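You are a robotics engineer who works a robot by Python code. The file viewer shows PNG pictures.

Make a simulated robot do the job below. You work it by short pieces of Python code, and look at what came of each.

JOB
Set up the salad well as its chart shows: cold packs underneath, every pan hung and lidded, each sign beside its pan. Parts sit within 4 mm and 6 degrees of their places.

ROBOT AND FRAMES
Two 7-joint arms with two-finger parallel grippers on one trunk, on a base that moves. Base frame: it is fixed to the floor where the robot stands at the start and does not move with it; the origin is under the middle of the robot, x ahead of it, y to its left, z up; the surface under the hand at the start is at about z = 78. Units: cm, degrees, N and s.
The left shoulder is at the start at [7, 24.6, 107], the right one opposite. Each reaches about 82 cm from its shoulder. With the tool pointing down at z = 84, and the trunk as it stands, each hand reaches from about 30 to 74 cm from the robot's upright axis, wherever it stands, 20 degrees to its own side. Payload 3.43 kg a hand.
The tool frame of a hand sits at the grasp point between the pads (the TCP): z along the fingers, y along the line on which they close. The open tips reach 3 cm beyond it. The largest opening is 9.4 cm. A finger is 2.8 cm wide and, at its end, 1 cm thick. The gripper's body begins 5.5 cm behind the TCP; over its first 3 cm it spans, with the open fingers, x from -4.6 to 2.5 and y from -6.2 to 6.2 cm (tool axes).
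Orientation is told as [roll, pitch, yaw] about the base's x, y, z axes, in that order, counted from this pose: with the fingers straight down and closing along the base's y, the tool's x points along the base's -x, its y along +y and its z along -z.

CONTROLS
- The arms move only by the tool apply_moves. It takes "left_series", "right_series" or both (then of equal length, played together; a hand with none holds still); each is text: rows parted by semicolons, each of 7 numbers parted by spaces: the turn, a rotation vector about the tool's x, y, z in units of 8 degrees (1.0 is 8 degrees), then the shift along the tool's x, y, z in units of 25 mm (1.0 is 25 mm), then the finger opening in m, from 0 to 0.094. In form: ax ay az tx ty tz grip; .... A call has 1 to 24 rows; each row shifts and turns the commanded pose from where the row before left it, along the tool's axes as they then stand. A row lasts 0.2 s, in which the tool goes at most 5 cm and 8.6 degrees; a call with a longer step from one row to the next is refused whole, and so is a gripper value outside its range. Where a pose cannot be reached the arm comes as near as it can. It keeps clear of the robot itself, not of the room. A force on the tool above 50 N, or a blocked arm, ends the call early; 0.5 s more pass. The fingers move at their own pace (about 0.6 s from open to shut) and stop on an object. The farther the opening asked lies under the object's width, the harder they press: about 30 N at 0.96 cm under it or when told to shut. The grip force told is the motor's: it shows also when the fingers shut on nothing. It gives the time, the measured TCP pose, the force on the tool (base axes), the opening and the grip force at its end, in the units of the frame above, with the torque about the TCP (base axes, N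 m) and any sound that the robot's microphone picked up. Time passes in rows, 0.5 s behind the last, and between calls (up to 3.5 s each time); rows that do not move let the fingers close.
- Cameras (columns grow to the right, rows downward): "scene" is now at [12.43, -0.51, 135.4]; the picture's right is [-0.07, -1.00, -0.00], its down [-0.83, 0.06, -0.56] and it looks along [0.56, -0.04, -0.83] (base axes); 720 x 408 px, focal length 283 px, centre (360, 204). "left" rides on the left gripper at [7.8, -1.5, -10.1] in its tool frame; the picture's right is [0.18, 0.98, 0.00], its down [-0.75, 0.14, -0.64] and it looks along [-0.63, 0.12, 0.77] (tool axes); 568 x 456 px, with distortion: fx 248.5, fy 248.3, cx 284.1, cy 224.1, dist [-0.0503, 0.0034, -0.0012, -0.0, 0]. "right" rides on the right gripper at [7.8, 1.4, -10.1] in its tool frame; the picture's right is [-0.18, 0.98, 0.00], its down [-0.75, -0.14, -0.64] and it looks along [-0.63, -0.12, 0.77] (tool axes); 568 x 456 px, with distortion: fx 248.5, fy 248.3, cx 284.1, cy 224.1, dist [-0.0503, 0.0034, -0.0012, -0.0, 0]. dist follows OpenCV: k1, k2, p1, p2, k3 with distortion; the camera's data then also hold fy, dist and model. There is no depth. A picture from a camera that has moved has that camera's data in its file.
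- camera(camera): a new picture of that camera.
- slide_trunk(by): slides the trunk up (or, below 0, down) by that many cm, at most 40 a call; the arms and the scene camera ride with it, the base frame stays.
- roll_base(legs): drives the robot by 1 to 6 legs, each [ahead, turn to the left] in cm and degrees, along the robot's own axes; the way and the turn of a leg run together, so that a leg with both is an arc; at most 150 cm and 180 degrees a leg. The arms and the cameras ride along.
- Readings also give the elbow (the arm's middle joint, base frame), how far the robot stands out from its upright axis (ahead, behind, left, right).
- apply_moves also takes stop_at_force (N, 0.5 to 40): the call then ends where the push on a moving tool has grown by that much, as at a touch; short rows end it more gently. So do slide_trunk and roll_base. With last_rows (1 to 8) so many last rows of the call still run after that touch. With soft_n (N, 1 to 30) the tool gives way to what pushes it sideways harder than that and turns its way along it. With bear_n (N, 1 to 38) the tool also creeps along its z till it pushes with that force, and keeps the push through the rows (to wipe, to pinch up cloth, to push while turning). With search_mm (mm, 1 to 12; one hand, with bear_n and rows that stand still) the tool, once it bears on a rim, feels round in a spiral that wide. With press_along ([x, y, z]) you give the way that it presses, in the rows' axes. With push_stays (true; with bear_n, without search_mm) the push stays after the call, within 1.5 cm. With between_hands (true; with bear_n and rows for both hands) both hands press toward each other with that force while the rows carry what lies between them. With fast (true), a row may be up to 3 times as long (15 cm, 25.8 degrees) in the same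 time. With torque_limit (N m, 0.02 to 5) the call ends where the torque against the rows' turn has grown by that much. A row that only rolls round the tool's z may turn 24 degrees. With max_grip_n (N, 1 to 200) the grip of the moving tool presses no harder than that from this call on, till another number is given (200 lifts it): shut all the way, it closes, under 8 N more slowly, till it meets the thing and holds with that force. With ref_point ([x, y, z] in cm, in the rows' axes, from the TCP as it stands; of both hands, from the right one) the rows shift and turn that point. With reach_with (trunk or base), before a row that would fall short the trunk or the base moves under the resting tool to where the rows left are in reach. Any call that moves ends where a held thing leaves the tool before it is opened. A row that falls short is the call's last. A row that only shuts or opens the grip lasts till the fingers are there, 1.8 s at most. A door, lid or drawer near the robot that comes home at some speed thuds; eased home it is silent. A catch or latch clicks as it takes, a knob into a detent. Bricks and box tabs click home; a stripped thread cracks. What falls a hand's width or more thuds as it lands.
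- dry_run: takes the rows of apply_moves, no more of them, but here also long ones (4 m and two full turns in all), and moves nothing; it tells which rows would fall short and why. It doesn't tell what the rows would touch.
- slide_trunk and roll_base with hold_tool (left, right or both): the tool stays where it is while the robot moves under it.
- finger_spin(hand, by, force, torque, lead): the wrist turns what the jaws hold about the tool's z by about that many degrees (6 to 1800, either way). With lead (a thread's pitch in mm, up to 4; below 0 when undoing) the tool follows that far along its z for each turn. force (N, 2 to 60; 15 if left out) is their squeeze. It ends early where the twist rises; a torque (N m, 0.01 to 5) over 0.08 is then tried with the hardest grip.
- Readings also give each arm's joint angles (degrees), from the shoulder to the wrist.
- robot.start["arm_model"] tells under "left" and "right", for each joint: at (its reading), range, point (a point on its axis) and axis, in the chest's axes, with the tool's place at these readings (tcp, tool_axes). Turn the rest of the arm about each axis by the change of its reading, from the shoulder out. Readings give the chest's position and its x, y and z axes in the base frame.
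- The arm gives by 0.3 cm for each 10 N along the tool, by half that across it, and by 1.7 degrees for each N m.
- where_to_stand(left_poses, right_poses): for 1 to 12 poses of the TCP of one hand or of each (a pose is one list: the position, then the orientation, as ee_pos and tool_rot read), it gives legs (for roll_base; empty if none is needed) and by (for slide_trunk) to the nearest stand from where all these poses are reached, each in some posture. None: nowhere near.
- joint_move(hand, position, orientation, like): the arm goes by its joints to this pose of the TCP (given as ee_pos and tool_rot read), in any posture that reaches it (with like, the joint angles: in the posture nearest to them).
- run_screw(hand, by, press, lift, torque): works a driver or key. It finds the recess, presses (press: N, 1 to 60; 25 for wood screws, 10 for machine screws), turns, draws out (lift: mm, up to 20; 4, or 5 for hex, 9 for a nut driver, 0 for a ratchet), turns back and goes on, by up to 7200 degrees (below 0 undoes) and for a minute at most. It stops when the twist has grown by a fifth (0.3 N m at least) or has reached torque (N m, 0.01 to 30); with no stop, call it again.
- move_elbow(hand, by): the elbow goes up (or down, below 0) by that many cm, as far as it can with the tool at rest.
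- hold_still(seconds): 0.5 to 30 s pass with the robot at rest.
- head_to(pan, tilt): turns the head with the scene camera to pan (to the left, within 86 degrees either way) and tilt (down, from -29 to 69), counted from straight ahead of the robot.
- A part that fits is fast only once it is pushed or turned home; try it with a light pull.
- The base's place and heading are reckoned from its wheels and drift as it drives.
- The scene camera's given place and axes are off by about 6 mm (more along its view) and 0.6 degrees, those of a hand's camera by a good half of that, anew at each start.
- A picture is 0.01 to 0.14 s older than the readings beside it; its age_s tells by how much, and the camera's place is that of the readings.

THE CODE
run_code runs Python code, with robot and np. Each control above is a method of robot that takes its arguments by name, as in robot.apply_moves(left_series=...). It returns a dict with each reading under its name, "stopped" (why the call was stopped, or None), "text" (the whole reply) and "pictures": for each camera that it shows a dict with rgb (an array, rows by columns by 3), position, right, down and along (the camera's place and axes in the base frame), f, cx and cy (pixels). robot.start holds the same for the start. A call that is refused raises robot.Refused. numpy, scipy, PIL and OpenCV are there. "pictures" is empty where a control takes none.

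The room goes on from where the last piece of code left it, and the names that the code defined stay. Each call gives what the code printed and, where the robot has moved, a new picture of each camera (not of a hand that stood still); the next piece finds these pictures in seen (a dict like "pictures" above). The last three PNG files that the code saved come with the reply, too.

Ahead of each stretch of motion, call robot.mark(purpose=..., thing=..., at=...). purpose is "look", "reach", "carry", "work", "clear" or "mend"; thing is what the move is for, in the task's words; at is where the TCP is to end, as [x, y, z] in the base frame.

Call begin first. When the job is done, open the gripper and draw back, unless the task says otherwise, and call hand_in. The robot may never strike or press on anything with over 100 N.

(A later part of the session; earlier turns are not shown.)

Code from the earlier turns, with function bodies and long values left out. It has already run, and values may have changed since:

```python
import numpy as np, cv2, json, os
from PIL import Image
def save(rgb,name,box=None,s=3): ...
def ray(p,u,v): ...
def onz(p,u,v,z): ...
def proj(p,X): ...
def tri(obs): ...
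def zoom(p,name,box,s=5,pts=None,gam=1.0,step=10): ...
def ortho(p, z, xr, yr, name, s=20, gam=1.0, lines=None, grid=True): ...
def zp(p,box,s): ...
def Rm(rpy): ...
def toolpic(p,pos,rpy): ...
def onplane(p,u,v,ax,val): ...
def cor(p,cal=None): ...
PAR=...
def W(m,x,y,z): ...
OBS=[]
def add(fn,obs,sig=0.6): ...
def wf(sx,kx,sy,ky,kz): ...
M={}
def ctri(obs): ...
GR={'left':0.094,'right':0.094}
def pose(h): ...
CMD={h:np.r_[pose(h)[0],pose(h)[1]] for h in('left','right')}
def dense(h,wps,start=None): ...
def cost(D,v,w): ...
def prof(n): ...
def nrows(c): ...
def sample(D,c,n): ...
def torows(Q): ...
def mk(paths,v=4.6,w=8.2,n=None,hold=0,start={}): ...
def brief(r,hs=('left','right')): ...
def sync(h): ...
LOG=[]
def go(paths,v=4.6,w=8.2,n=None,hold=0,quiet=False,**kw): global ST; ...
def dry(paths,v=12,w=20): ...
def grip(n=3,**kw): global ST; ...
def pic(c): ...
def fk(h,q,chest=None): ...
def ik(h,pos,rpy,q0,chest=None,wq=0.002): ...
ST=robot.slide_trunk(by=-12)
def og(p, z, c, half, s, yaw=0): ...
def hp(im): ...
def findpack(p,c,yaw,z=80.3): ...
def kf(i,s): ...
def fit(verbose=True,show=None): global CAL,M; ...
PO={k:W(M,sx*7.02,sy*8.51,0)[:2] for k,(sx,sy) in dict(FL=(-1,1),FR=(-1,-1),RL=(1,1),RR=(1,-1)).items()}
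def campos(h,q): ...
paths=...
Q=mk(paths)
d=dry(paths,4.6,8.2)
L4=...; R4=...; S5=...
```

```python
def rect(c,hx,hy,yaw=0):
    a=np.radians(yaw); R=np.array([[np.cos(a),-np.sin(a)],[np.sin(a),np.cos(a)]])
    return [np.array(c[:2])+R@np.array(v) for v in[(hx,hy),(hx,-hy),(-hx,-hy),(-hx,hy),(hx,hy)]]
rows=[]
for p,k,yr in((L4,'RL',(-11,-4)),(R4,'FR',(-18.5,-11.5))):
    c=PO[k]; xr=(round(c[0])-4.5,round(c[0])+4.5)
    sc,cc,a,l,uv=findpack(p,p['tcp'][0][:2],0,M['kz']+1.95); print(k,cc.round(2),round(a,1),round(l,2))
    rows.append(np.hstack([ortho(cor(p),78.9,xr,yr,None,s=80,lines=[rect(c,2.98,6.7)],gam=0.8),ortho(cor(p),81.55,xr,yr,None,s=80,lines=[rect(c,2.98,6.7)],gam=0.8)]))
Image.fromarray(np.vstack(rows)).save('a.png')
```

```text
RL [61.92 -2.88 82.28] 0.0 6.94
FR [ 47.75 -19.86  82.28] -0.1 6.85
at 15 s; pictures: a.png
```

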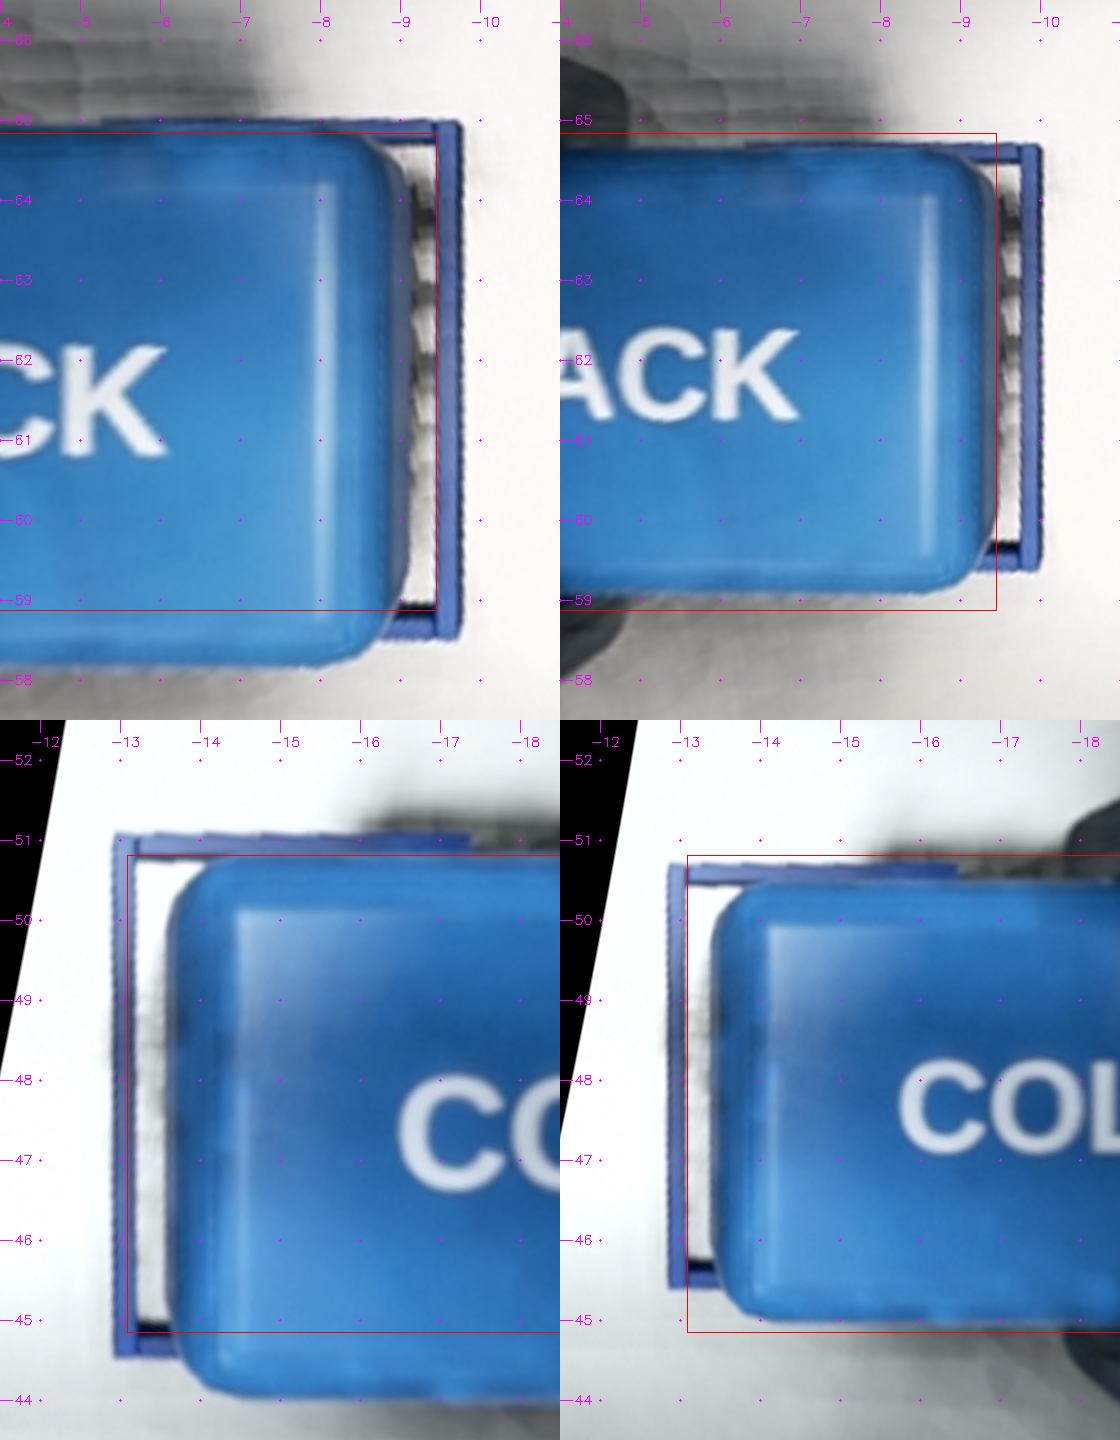

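```python
cl=CMD['left'][:3]+[-0.13,0.11,0]; cr=CMD['right'][:3]+[0.06,0.04,0]
r=go({'left':[([cl[0],cl[1],83.1],None,None,0.2),([cl[0],cl[1],81.5],)],'right':[([cr[0],cr[1],83.05],None,None,0.2),([cr[0],cr[1],81.5],)]},n=7,stop_at_force=5)
```

```text
left rows 7 err [ 0.25 -0.06  0.7 ]
right rows 7 err [ 0.   -0.03  0.58]
t 16.4 stopped: stopped in row 7 (right hand): the force on the tool changed by as much as was asked; the commanded pose now lies on the row's line, as far along as the tool got
  left [61.98, -2.71, 82.2] [0.1, 0.2, 89.8] F [0.3, -0.4, 1.5] T [0.0, -0.08, -0.03] open 5.56 grip 30.3 q [111.8, -16.4, 36.8, 32.4, 2.2, -99.0, 153.6] elb [33.04, 14.6, 103.11]
  right [47.9, -19.78, 82.08] [0.0, 0.0, -90.1] F [0.2, -1.0, 0.0] T [0.08, -0.01, 0.03] open 5.54 grip 30.1 q [121.5, 48.8, 62.8, 108.2, 78.6, 98.1, -66.5] elb [25.7, -44.39, 105.01]
  >> left joints allow a turn about the tool's z of: [340.0, -20.0]
  >> right joints allow a turn about the tool's z of: [240.0, -100.0]
  >> stopped in row 7 (right hand): the force on the tool changed by as much as was asked; the commanded pose now lies on the row's line, as far along as the tool got
at 16 s; pictures: scene, right, left
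```

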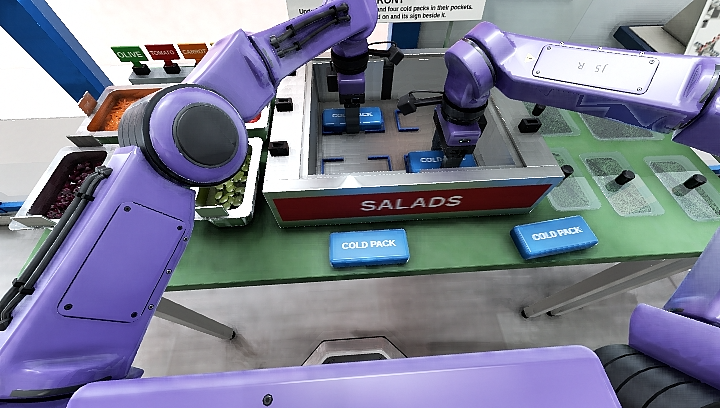

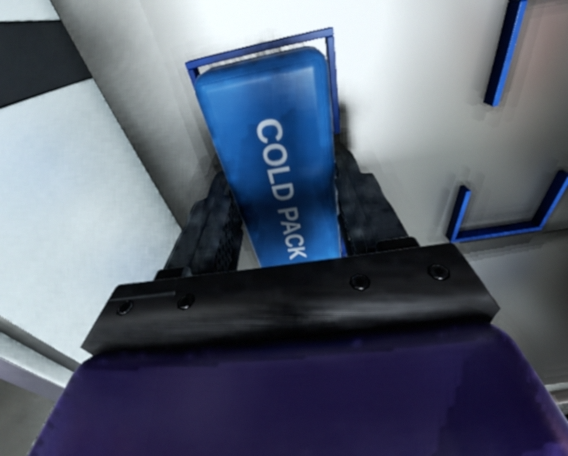

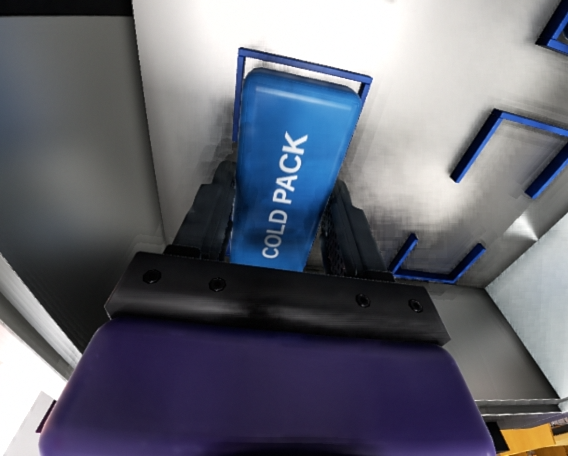

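```python
L5=pic('left');R5=pic('right')
zoom(L5,'a.png',(370,80,568,290),7)
zoom(R5,'b.png',(420,0,568,260),6)
a=cv2.resize(L5['rgb'][30:160,215:395],None,fx=5,fy=5,interpolation=cv2.INTER_CUBIC); b=cv2.resize(R5['rgb'][15:145,170:350],None,fx=5,fy=5,interpolation=cv2.INTER_CUBIC)
Image.fromarray(np.hstack([a,b])).save('c.png')
```

```text
at 16 s; pictures: a.png, b.png, c.png
```

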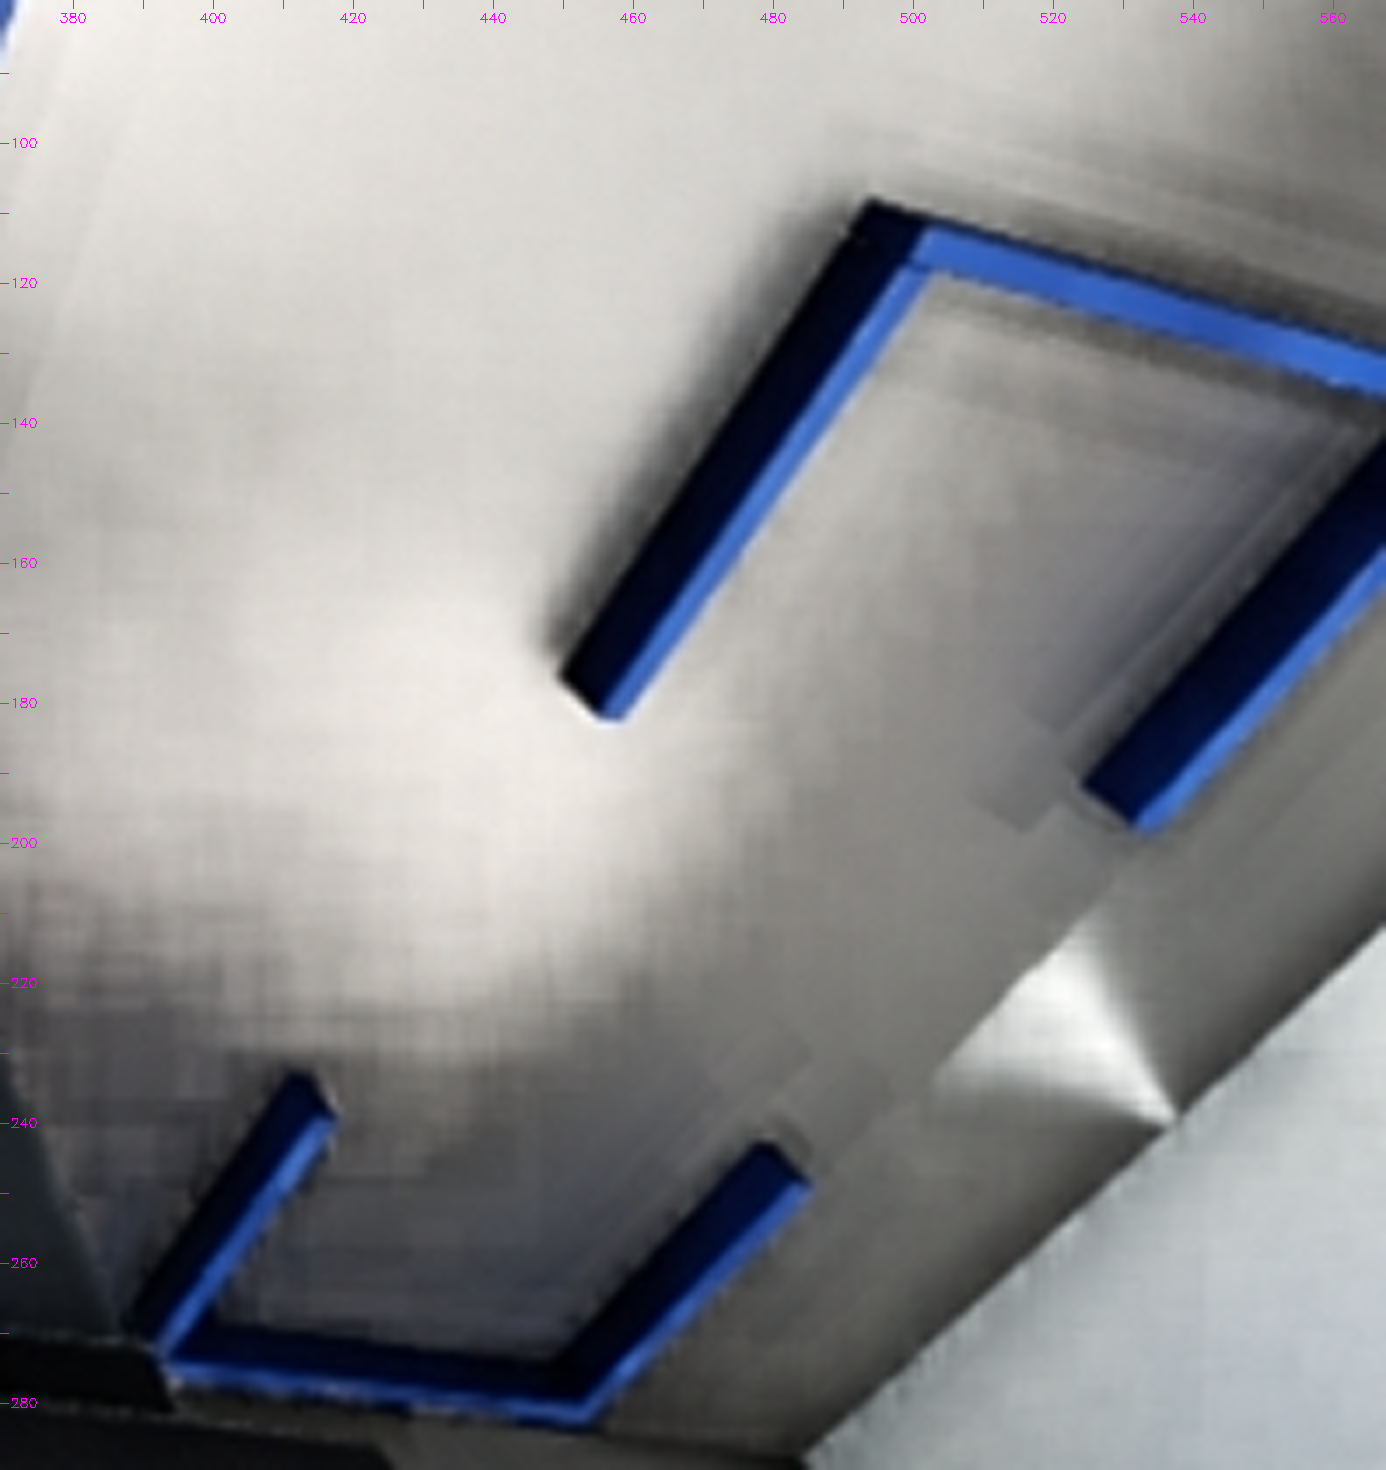

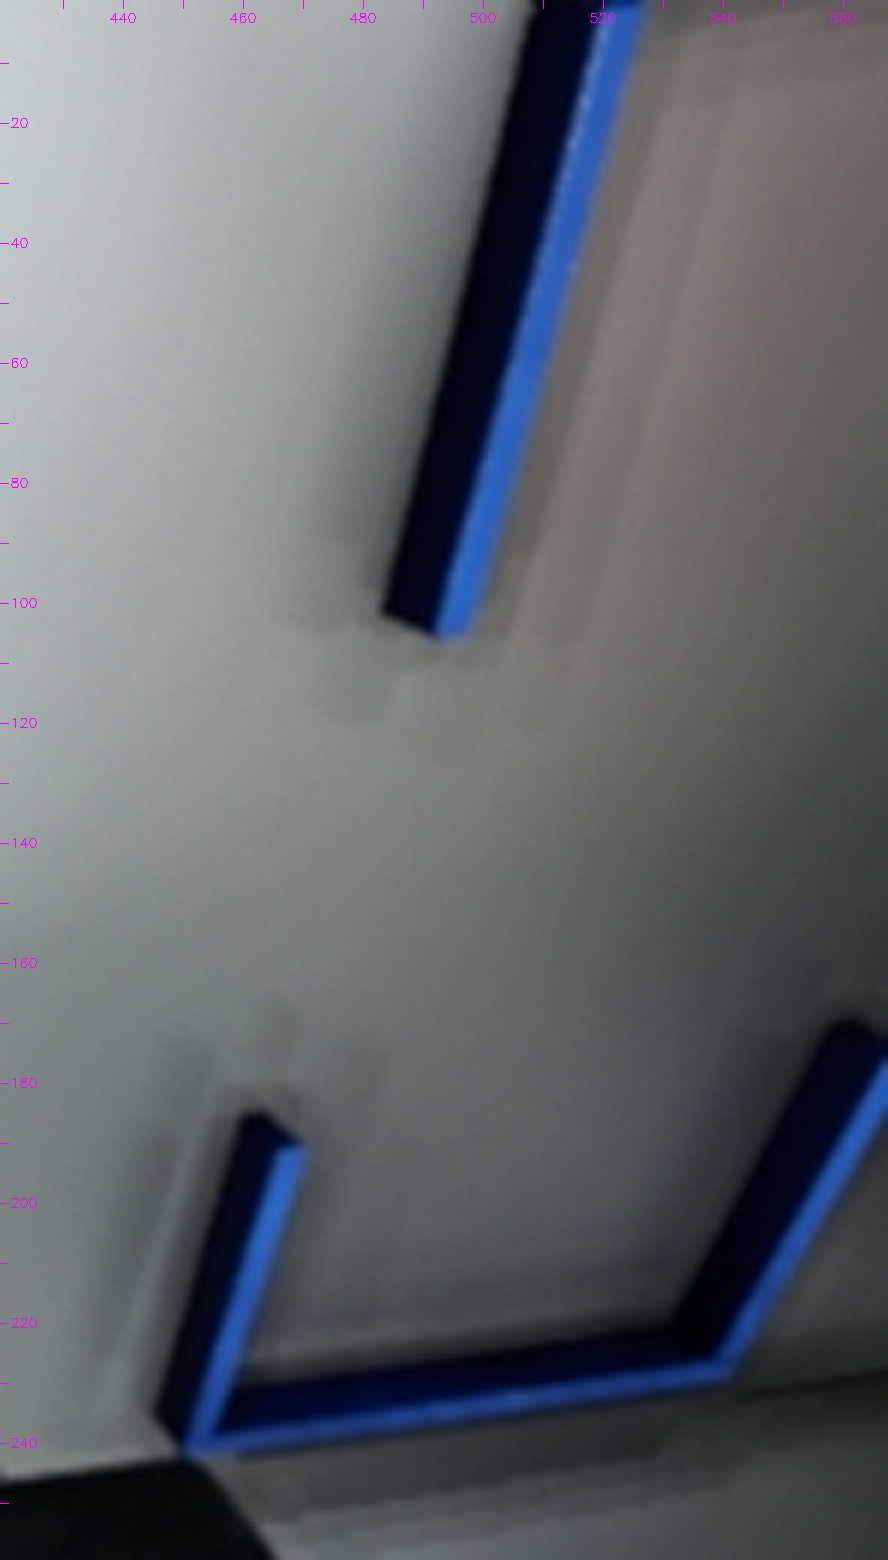

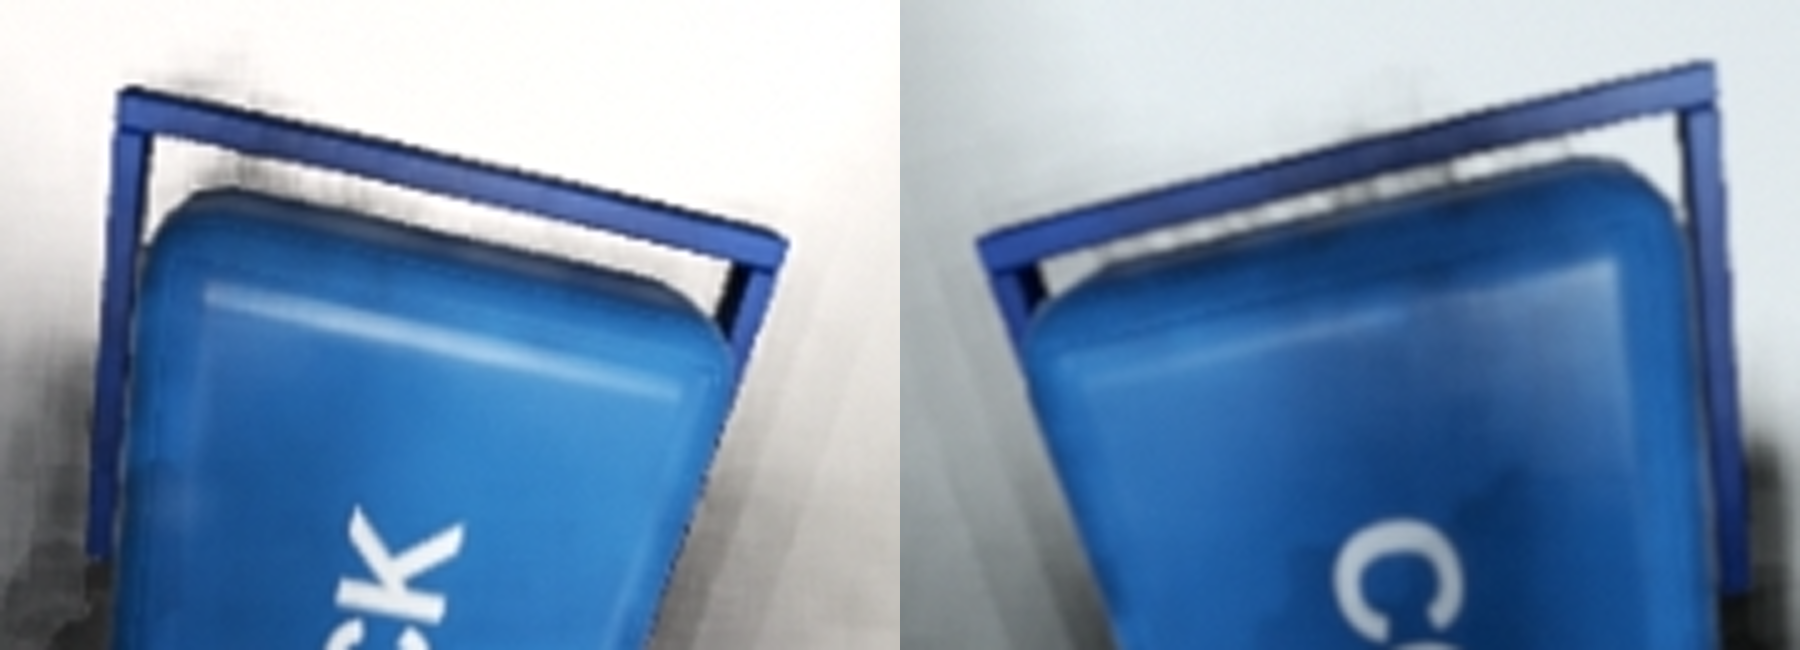

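```python
PAR.update({'pao':(1.6,1),'pbo':(15.5,1),'pco':(3.75,1),'pdo':(10.25,1),'zb':(79,2),'pe1':(6,2),'pe2':(11,2)})
la5=zp(L5,(370,80),7); lc5=zp(L5,(215,30),5); rb5=zp(R5,(420,0),6); rc5=zp(R5,(170-180,15),5)
add(wf(-1,'pco',1,'pao','zb'),[la5(925,226)]); add(wf(-1,'pco',1,'pao','zf'),[la5(872,198)])
add(wf(-1,'pco',1,'pbo','zb'),[la5(153,1368)],1); add(wf(-1,'pdo',1,'pbo','zb'),[la5(588,1426)],1)
add(wf(-1,'pco',1,'pe1','zb'),[la5(603,717)]); add(wf(-1,'pco',1,'pe1','zf'),[la5(558,677)])
add(wf(1,'pdo',1,'pao','zb'),[lc5(120,97)]); add(wf(1,'pco',1,'pao','zb'),[lc5(790,241)])
add(wf(-1,'pco',-1,'pao','zb'),[rc5(1714,66)]); add(wf(-1,'pdo',-1,'pao','zb'),[rc5(977,240)])
add(wf(1,'pco',-1,'pbo','zb'),[rb5(184,1455)]); add(wf(1,'pdo',-1,'pbo','zb'),[rb5(733,1378)]); add(wf(1,'pco',-1,'pbo','zf'),[rb5(155,1413)])
add(wf(1,'pco',-1,'pe1','zb'),[rb5(437,638)]); add(wf(1,'pco',-1,'pe1','zf'),[rb5(382,611)])
add(wf(-1,'ix',1,'iy','zf'),[la5(803,1452)],3)
OBS.pop()
fit(show=['cx','cy','yaw','zt','zl','zf','zp','zb','z0','pao','pbo','pco','pdo','pe1','kz','ix','iy'])
for p in (L5,R5):
    sc,cc,a,l,uv=findpack(p,p['tcp'][0][:2],0,M['kz']+0.62); print(cc.round(2),round(a,1),round(l,2))
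for k,(sx,sy) in dict(FL=(-1,1),FR=(-1,-1),RL=(1,1),RR=(1,-1)).items(): PO[k]=W(M,sx*(M['pco']+M['pdo'])/2,sy*(M['pao']+M['pbo'])/2,0)[:2]
print(PO)
```

```text
scene [ 0.42  0.43 -0.2   0.27  0.15 -0.29] [0.13 0.12 0.1  0.14 0.13 0.09]
left [ 0.17 -0.23 -0.55  0.01  0.19  0.01] [0.05 0.08 0.08 0.12 0.11 0.08]
right [-0.01  0.12  0.53  0.26 -0.12  0.08] [0.06 0.08 0.09 0.12 0.1  0.08]
cx 54.77±0.05; cy -11.33±0.04; yaw -0.02±0.09; zt 88.71±0.12; zl 88.13±0.13; zf 78.27±0.14; zp 78.80±0.13; z0 78.22±0.22; ix 15.12±0.06; iy 16.57±0.07; kz 80.31±0.13; pao 1.58±0.06; pbo 15.42±0.13; pco 3.79±0.03; pdo 10.25±0.08; zb 79.01±0.14; pe1 5.98±0.07
rms 0.5481294406061795 [('scene', [518.0, 160.0], [3.0, 1.6])]
[61.85 -2.81 80.93] -0.0 6.89
[ 47.66 -19.85  80.93] -0.2 6.94
{'FL': array([47.75372502, -2.8246128 ]), 'FR': array([ 47.74695406, -19.82532528]), 'RL': array([61.79424093, -2.83020478]), 'RR': array([ 61.78746997, -19.83091727])}
at 16 s; pictures: none, as the robot has not moved
```

```python
robot.mark(purpose="clear", thing="cold packs", at=[62,-2.8,82.2])
r=grip(n=1,left=0.068,right=0.068)
L6=pic('left');R6=pic('right')
for p in (L6,R6):
    sc,cc,a,l,uv=findpack(p,p['tcp'][0][:2],0,M['kz']+0.62); print(cc.round(2),round(a,1),round(l,2))
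a=cv2.resize(L6['rgb'][30:160,215:395],None,fx=5,fy=5,interpolation=cv2.INTER_CUBIC); b=cv2.resize(R6['rgb'][15:145,170:350],None,fx=5,fy=5,interpolation=cv2.INTER_CUBIC)
Image.fromarray(np.hstack([a,b])).save('c.png')
```

```text
t 16.9 stopped: None
  left [62.0, -2.71, 82.18] [0.1, 0.2, 89.8] F [0.4, 0.3, 0.6] T [0.0, -0.03, -0.02] open 6.85 grip 0.1 q [111.8, -16.5, 36.7, 32.4, 2.2, -99.0, 153.6] elb [33.04, 14.6, 103.11]
  right [47.91, -19.79, 82.05] [0.0, 0.1, -90.3] F [0.7, -0.4, -0.4] T [0.03, 0.0, -0.01] open 6.86 grip 0.1 q [121.5, 48.9, 62.8, 108.3, 78.6, 98.0, -66.5] elb [25.7, -44.39, 105.01]
  >> left joints allow a turn about the tool's z of: [340.0, -20.0]
  >> right joints allow a turn about the tool's z of: [240.0, -100.0]
[61.85 -2.81 80.93] -0.1 6.88
[ 47.66 -19.85  80.93] -0.2 6.94
at 17 s; pictures: scene, right, left, c.png
```

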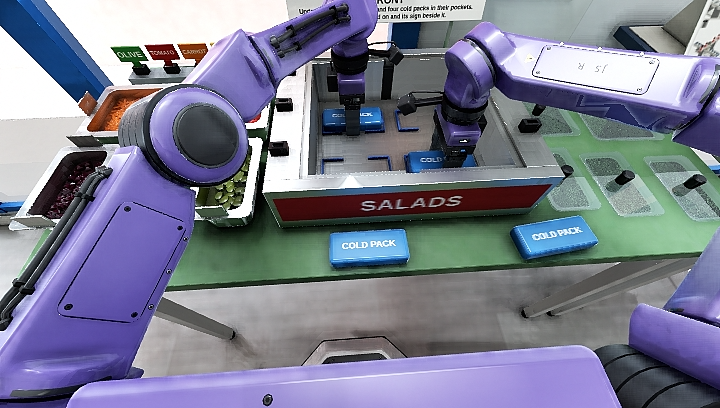

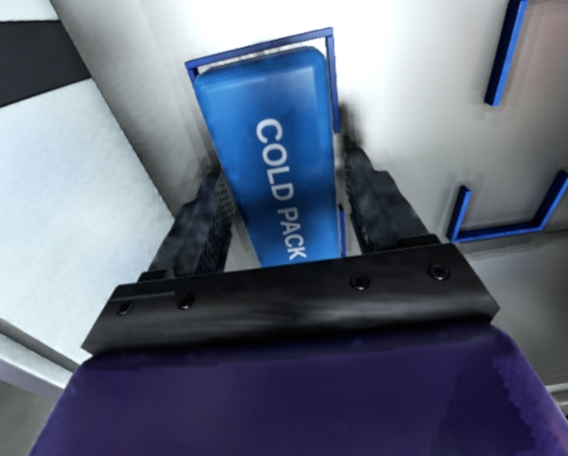

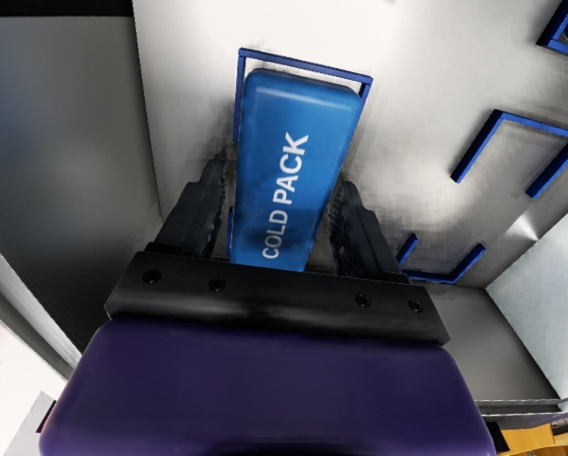

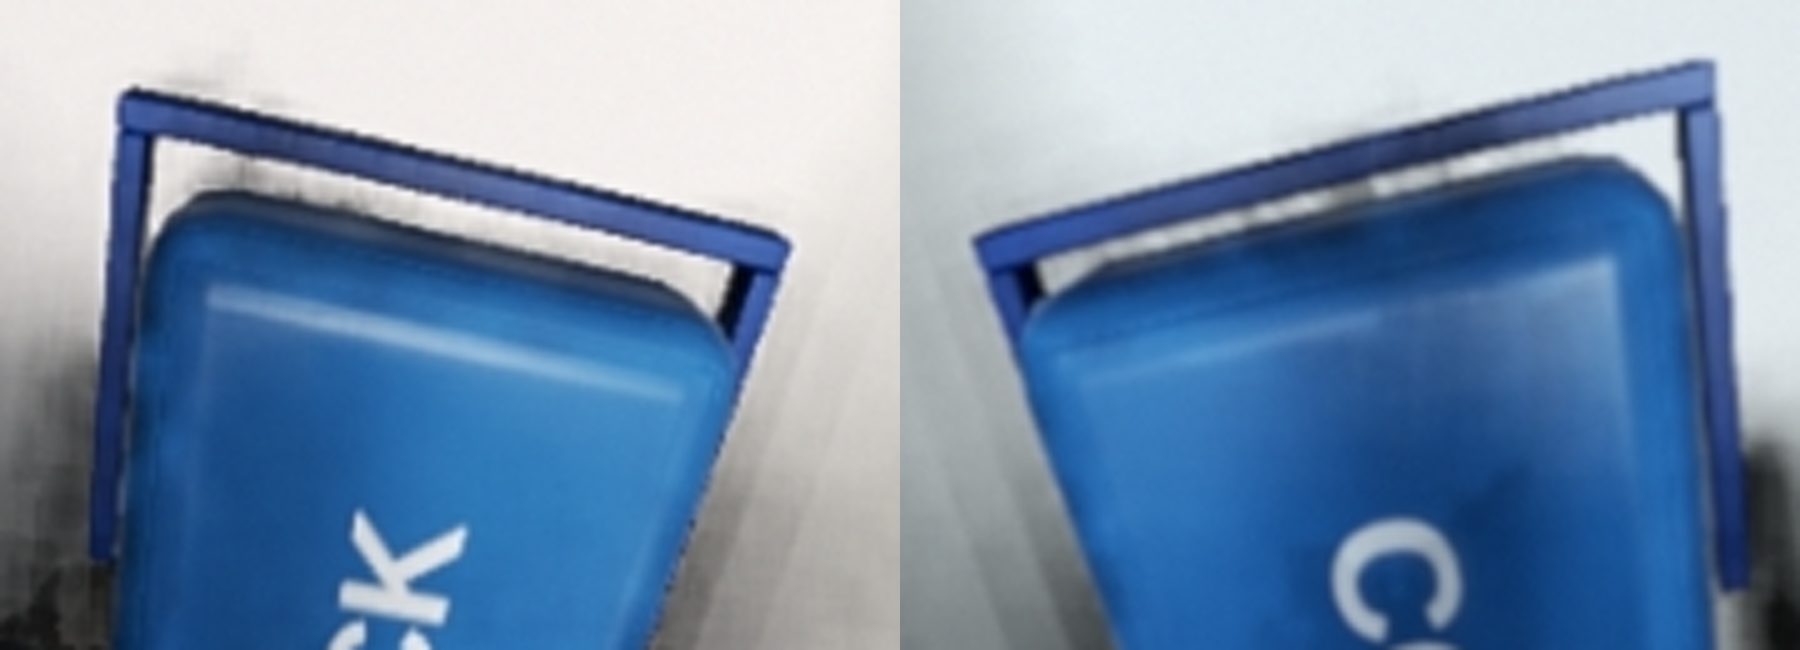

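```python
def go(paths,v=4.6,w=8.2,n=None,tail=None,quiet=False,check=True,**kw):
    global ST
    Qs=mk(paths,v,w,n)
    if tail:
        for h in Qs:
            T=np.repeat(Qs[h][-1:],len(tail),0)
            for i,g in enumerate(tail):
                if g is not None: T[i:,6]=g
            Qs[h]=np.vstack([Qs[h],T])
    rows={h:torows(Q) for h,Q in Qs.items()}
    N=len(next(iter(rows.values()))); k=int(np.ceil(N/24)); per=int(np.ceil(N/k))
    if check:
        rr=rows if N<=24 else {h:torows(Q[np.unique(np.linspace(0,N,25).round().astype(int))]) for h,Q in Qs.items()}
        d=robot.dry_run(**{h+'_series':'; '.join(x) for h,x in rr.items()})
        if 'every row is in reach' not in d['text']:
            print(d['text']); 
            for h,Q in Qs.items(): print(h,Q[:,[0,1,2,5]].round(1).tolist())
            raise RuntimeError('not in reach; nothing moved')
    for i in range(0,N,per):
        r=robot.apply_moves(**{h+'_series':'; '.join(x[i:i+per]) for h,x in rows.items()},**kw)
        ST=r; j=min(i+per,N)
        for h,Q in Qs.items():
            CMD[h]=Q[j,:6].copy(); GR[h]=Q[j,6]
            err=pose(h)[0]-CMD[h][:3]
            if r['stopped'] or np.linalg.norm(err)>0.5 or 'bear_n' in kw or 'soft_n' in kw: sync(h)
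            if not quiet: print(h,'rows',j-i,'err',err.round(2))
        if r['stopped']: break
    LOG.append(r)
    if not quiet: brief(r,list(paths))
    return r
k1=[M['k1x']-0.05,M['k1y']]; k3=[M['k3x']-0.05,M['k3y']]; print(k1,k3,M['k3a'])
paths={'left':[([61.9,-2.7,86],None,None,2),([53,0,94.5],None,None,5),([*k1,95.5],[0,0,88],None,3),([*k1,85],[0,0,90.2],None,1),([*k1,81.6],)],
       'right':[([47.9,-19.8,86],None,None,2),([47.5,-22,95],None,None,3),([*k3,95],[0,0,-83.2],None,3),([*k3,81.6],)]}
Q=mk(paths)
print([round(float(np.linalg.norm(campos('left',a)-campos('right',b))),1) for a,b in zip(Q['left'],Q['right'])])
print(Q['left'][:,:3].round(1).tolist());print(Q['right'][:,:3].round(1).tolist())
robot.mark(purpose="reach", thing="cold packs", at=[30.8,-3.8,81.6])
r=go(paths,tail=[None,None,0.04,0.04])
L7=pic('left');R7=pic('right');S6=pic('scene')
for p in (L7,R7):
    sc,cc,a,l,uv=findpack(p,p['tcp'][0][:2],0 if p is L7 else 7,M['kz']); print(cc.round(2),round(a,1),round(l,2))
```

```text
[np.float64(30.764629917623154), np.float64(-3.8158463170163857)] [np.float64(30.678678090064246), np.float64(-35.64833702679531)] 6.706587692304405
[14.1, 14.0, 12.4, 9.6, 8.4, 9.1, 9.8, 11.0, 12.3, 13.7, 13.8, 13.8, 13.8, 13.8]
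[[62.0, -2.7, 82.2], [61.9, -2.7, 84.2], [60.3, -2.2, 87.5], [57.1, -1.2, 90.6], [53.6, -0.5, 93.3], [49.3, -0.7, 94.6], [44.9, -1.4, 94.9], [40.4, -2.2, 95.1], [36.0, -2.9, 95.3], [31.7, -3.7, 94.9], [30.8, -3.8, 90.6], [30.8, -3.8, 86.1], [30.8, -3.8, 83.0], [30.8, -3.8, 81.6]]
[[47.9, -19.8, 82.1], [47.9, -19.8, 83.9], [47.8, -20.1, 87.4], [47.7, -21.1, 91.3], [46.5, -22.8, 94.7], [43.4, -25.3, 95.0], [40.2, -27.9, 95.0], [37.0, -30.5, 95.0], [33.9, -33.1, 95.0], [31.0, -35.4, 93.8], [30.7, -35.6, 89.8], [30.7, -35.6, 85.7], [30.7, -35.6, 82.8], [30.7, -35.6, 81.6]]
left rows 17 err [ 0.02 -0.19 -0.23]
right rows 17 err [-0.16 -0.09 -0.07]
t 21.7 stopped: None
  left [30.78, -4.01, 81.37] [0.0, -0.4, 90.4] F [-1.2, -1.0, 1.6] T [0.14, 0.03, 0.06] open 5.56 grip 30.3 q [163.0, -8.5, 51.5, 117.6, 2.6, -53.7, 164.5] elb [17.1, 18.18, 121.71]
  right [30.52, -35.74, 81.53] [-0.1, -0.1, -83.2] F [0.4, -0.7, 0.3] T [-0.03, -0.03, -0.05] open 5.56 grip 29.9 q [120.5, 105.1, 73.9, 141.3, 47.6, 131.8, -106.8] elb [3.44, -53.31, 91.94]
  >> left joints allow a turn about the tool's z of: [360.0, -10.0]
  >> right joints allow a turn about the tool's z of: [300.0, -70.0]
[30.76 -3.72 80.31] 0.4 6.98
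[ 30.46 -35.67  80.31] 6.7 6.99
at 22 s; pictures: scene, right, left
```

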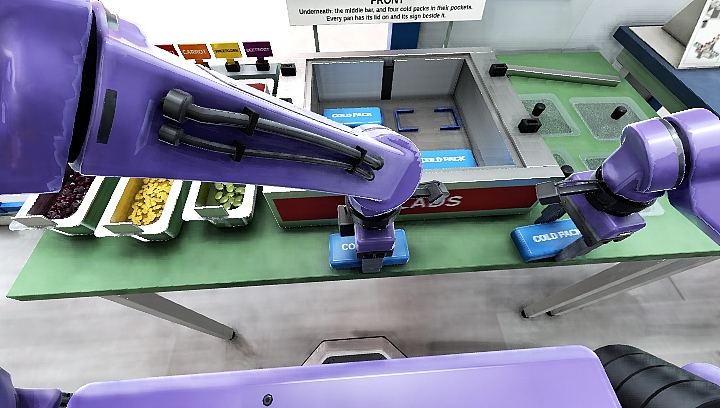

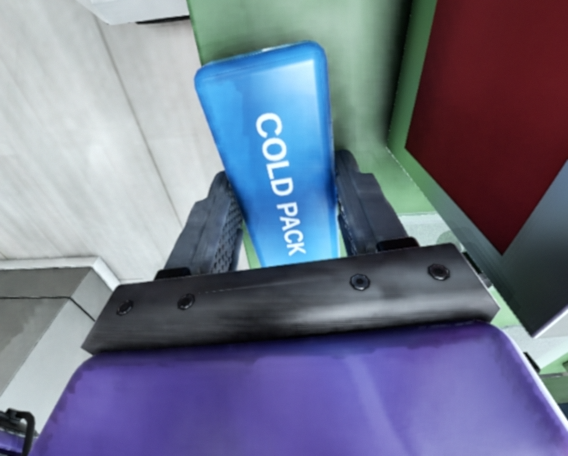

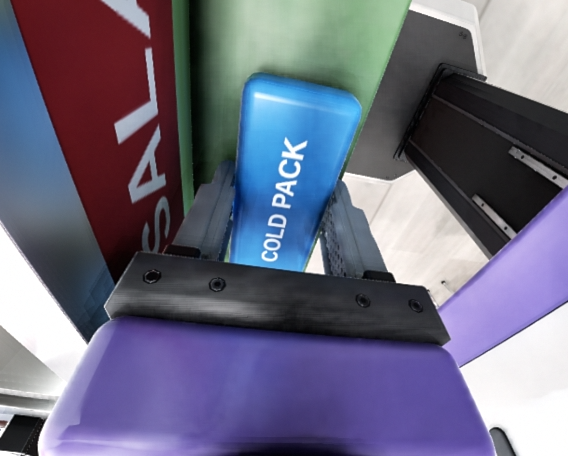

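```python
fl=PO['FL']+[0.05,-0.1]; rr=PO['RR']+[0.1,0.0]
paths={'left':[([30.76,-3.8,84],None,None,1),([30.7,-1,95.3],[0,0,87],None,2.5),([40,0.5,95.3],[0,0,90],None,4),([*fl,93.5],None,None,3),([*fl,83.9],)],
       'right':[([30.68,-35.65,84],None,None,1),([30.7,-35,96.3],None,None,3),([51,-25,96.5],[0,0,-88],None,6),([58.5,-19.9,93.2],[0,0,-90],None,3),([*rr,86],None,None,2),([*rr,83.9],)]}
Q=mk(paths)
dd=[round(float(np.linalg.norm(campos('left',a)-campos('right',b))),1) for a,b in zip(Q['left'],Q['right'])]; print(dd)
print(Q['left'][:,:3].round(1).tolist());print(Q['right'][:,:3].round(1).tolist())
assert min(dd)>8
robot.mark(purpose="carry", thing="cold packs", at=[47.8,-2.9,82.0])
r=go(paths)
S7=pic('scene');L8=pic('left');R8=pic('right')
rows=[]
for p,k,yr in((L8,'FL',(-11,-4)),(R8,'RR',(-18.5,-11.5))):
    c=PO[k]; xr=(round(c[0])-4.5,round(c[0])+4.5)
    sc,cc,a,l,uv=findpack(p,p['tcp'][0][:2],0,M['kz']+2.3); print(k,c.round(2),cc.round(2),round(a,1),round(l,2))
    rows.append(ortho(cor(p),79.05,xr,yr,None,s=100,lines=[rect(c,3.25,6.95)],gam=0.8))
Image.fromarray(np.hstack(rows)).save('a.png')
```

```text
[13.8, 13.8, 14.1, 14.8, 15.0, 13.9, 12.9, 11.9, 10.5, 9.1, 8.8, 11.1, 13.1, 14.1, 14.1]
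[[30.8, -3.8, 81.6], [30.8, -3.8, 83.1], [30.8, -3.4, 85.8], [30.7, -2.6, 88.9], [30.7, -1.8, 92.0], [31.6, -1.0, 94.9], [34.6, -0.4, 95.3], [37.9, 0.0, 95.3], [41.0, -0.2, 94.9], [44.0, -1.3, 94.4], [46.8, -2.5, 93.3], [47.8, -2.9, 90.4], [47.8, -2.9, 87.1], [47.8, -2.9, 84.9], [47.8, -2.9, 83.9]]
[[30.7, -35.6, 81.6], [30.7, -35.6, 83.6], [30.7, -35.5, 87.5], [30.7, -35.2, 92.0], [31.9, -34.4, 96.0], [35.9, -32.5, 96.4], [39.9, -30.5, 96.4], [43.9, -28.5, 96.4], [48.0, -26.5, 96.4], [51.9, -24.3, 95.8], [55.5, -21.9, 94.5], [58.8, -20.1, 92.2], [60.8, -19.9, 88.2], [61.9, -19.8, 85.3], [61.9, -19.8, 83.9]]
left rows 14 err [-0.16 -0.13  0.21]
right rows 14 err [-0.16  0.01 -0.13]
t 26.0 stopped: None
  left [47.64, -3.05, 84.11] [-0.1, 0.0, 89.9] F [0.2, -0.3, -1.2] T [0.0, -0.02, 0.0] open 5.56 grip 29.5 q [142.4, -6.9, 40.8, 86.4, -1.7, -72.7, 158.3] elb [26.2, 19.11, 116.13]
  right [61.73, -19.82, 83.77] [0.1, -0.2, -90.2] F [-0.5, -0.4, -1.9] T [0.0, -0.02, 0.02] open 5.56 grip 29.5 q [105.9, 30.1, 76.6, 66.6, 68.7, 110.4, -90.7] elb [32.75, -36.58, 101.69]
  >> left joints allow a turn about the tool's z of: [360.0, -20.0]
  >> right joints allow a turn about the tool's z of: [300.0, -80.0]
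FL [47.75 -2.82] [47.65 -2.65 82.61] -0.2 7.0
RR [ 61.79 -19.83] [ 61.73 -19.76  82.61] -0.1 6.99
at 26 s; pictures: scene, right, left, a.png
```

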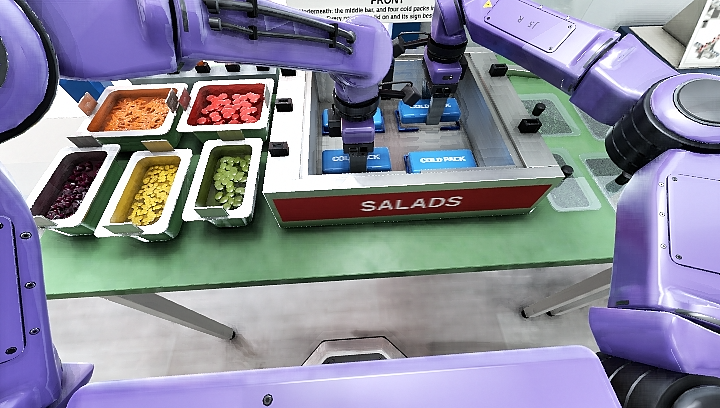

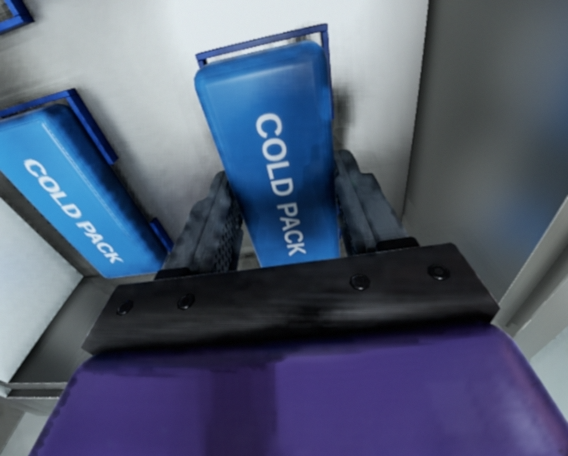

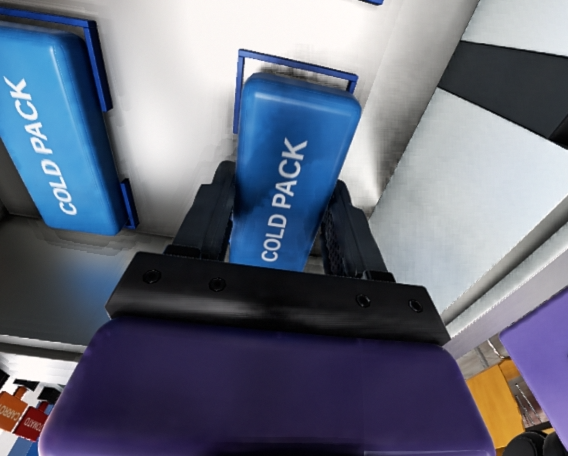

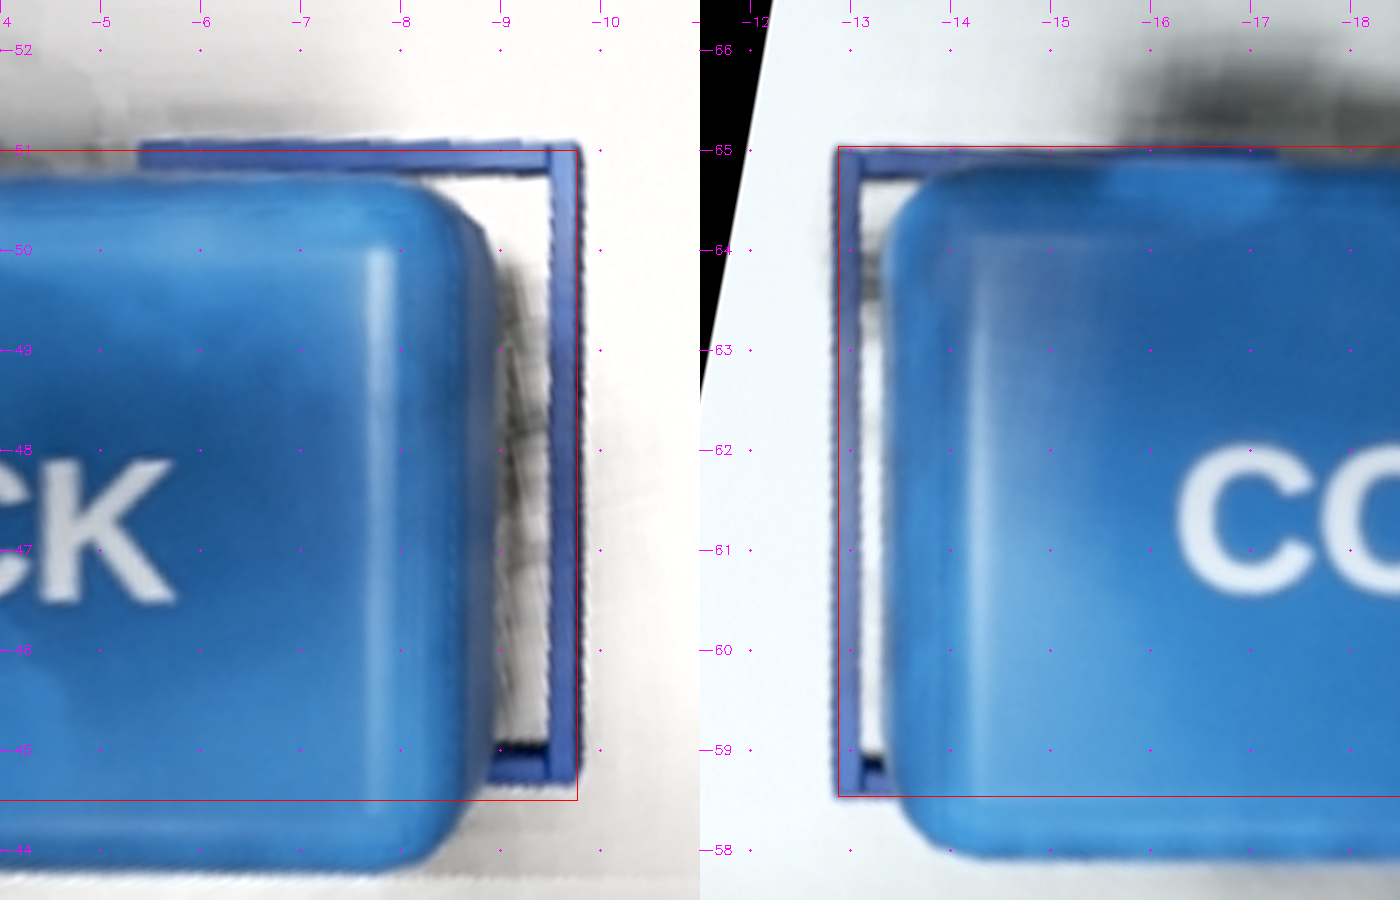

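```python
cl=CMD['left'][:3]+[0.2,-0.18,0]; cr=CMD['right'][:3]+[0.05,-0.04,0]
r=go({'left':[([cl[0],cl[1],83.2],None,None,0.2),([cl[0],cl[1],81.6],)],'right':[([cr[0],cr[1],83.2],None,None,0.2),([cr[0],cr[1],81.75],)]},n=7,stop_at_force=5)
L9=pic('left');R9=pic('right')
ok=True
for p,k in((L9,'FL'),(R9,'RR')):
    sc,cc,a,l,uv=findpack(p,p['tcp'][0][:2],0,80.8); print(k,PO[k].round(2),cc.round(2),round(a,1),round(l,2))
    ok&= np.abs(cc[:2]-PO[k]).max()<0.25 and p['tcp'][0][2]<82.35
if ok:
    robot.mark(purpose="clear", thing="cold packs", at=[47.8,-3,82.1])
    r=grip(n=1,left=0.068,right=0.068)
    L9=pic('left');R9=pic('right')
    for p,k in((L9,'FL'),(R9,'RR')):
        sc,cc,a,l,uv=findpack(p,p['tcp'][0][:2],0,80.8); print(k,PO[k].round(2),cc.round(2),round(a,1),round(l,2))
zoom(S6,'a.png',(470,40,720,220),6.5)
zoom(S5,'b.png',(500,80,720,240),7)
```

```text
left rows 7 err [-0.09 -0.19  1.13]
right rows 7 err [-0.07  0.04  0.81]
t 27.7 stopped: stopped in row 6 (left hand): the force on the tool changed by as much as was asked; the commanded pose now lies on the row's line, as far along as the tool got
  left [47.91, -3.29, 82.73] [-0.1, 0.1, 89.9] F [0.1, -0.6, -0.9] T [-0.07, -0.01, 0.01] open 5.56 grip 29.7 q [141.0, -8.0, 40.2, 85.7, -2.1, -71.2, 157.7] elb [26.89, 18.51, 115.67]
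  right [61.87, -19.83, 82.56] [0.1, -0.2, -90.2] F [0.8, 0.4, -1.9] T [0.02, -0.02, -0.02] open 5.56 grip 29.8 q [104.5, 30.4, 76.9, 67.1, 68.4, 109.1, -89.7] elb [32.62, -37.14, 101.48]
  >> left joints allow a turn about the tool's z of: [360.0, -20.0]
  >> right joints allow a turn about the tool's z of: [300.0, -80.0]
  >> stopped in row 6 (left hand): the force on the tool changed by as much as was asked; the commanded pose now lies on the row's line, as far along as the tool got
FL [47.75 -2.82] [47.79 -2.25 80.8 ] -0.2 7.47
RR [ 61.79 -19.83] [ 61.62 -20.19  80.8 ] -0.1 7.46
at 28 s; pictures: scene, right, left, a.png, b.png
```

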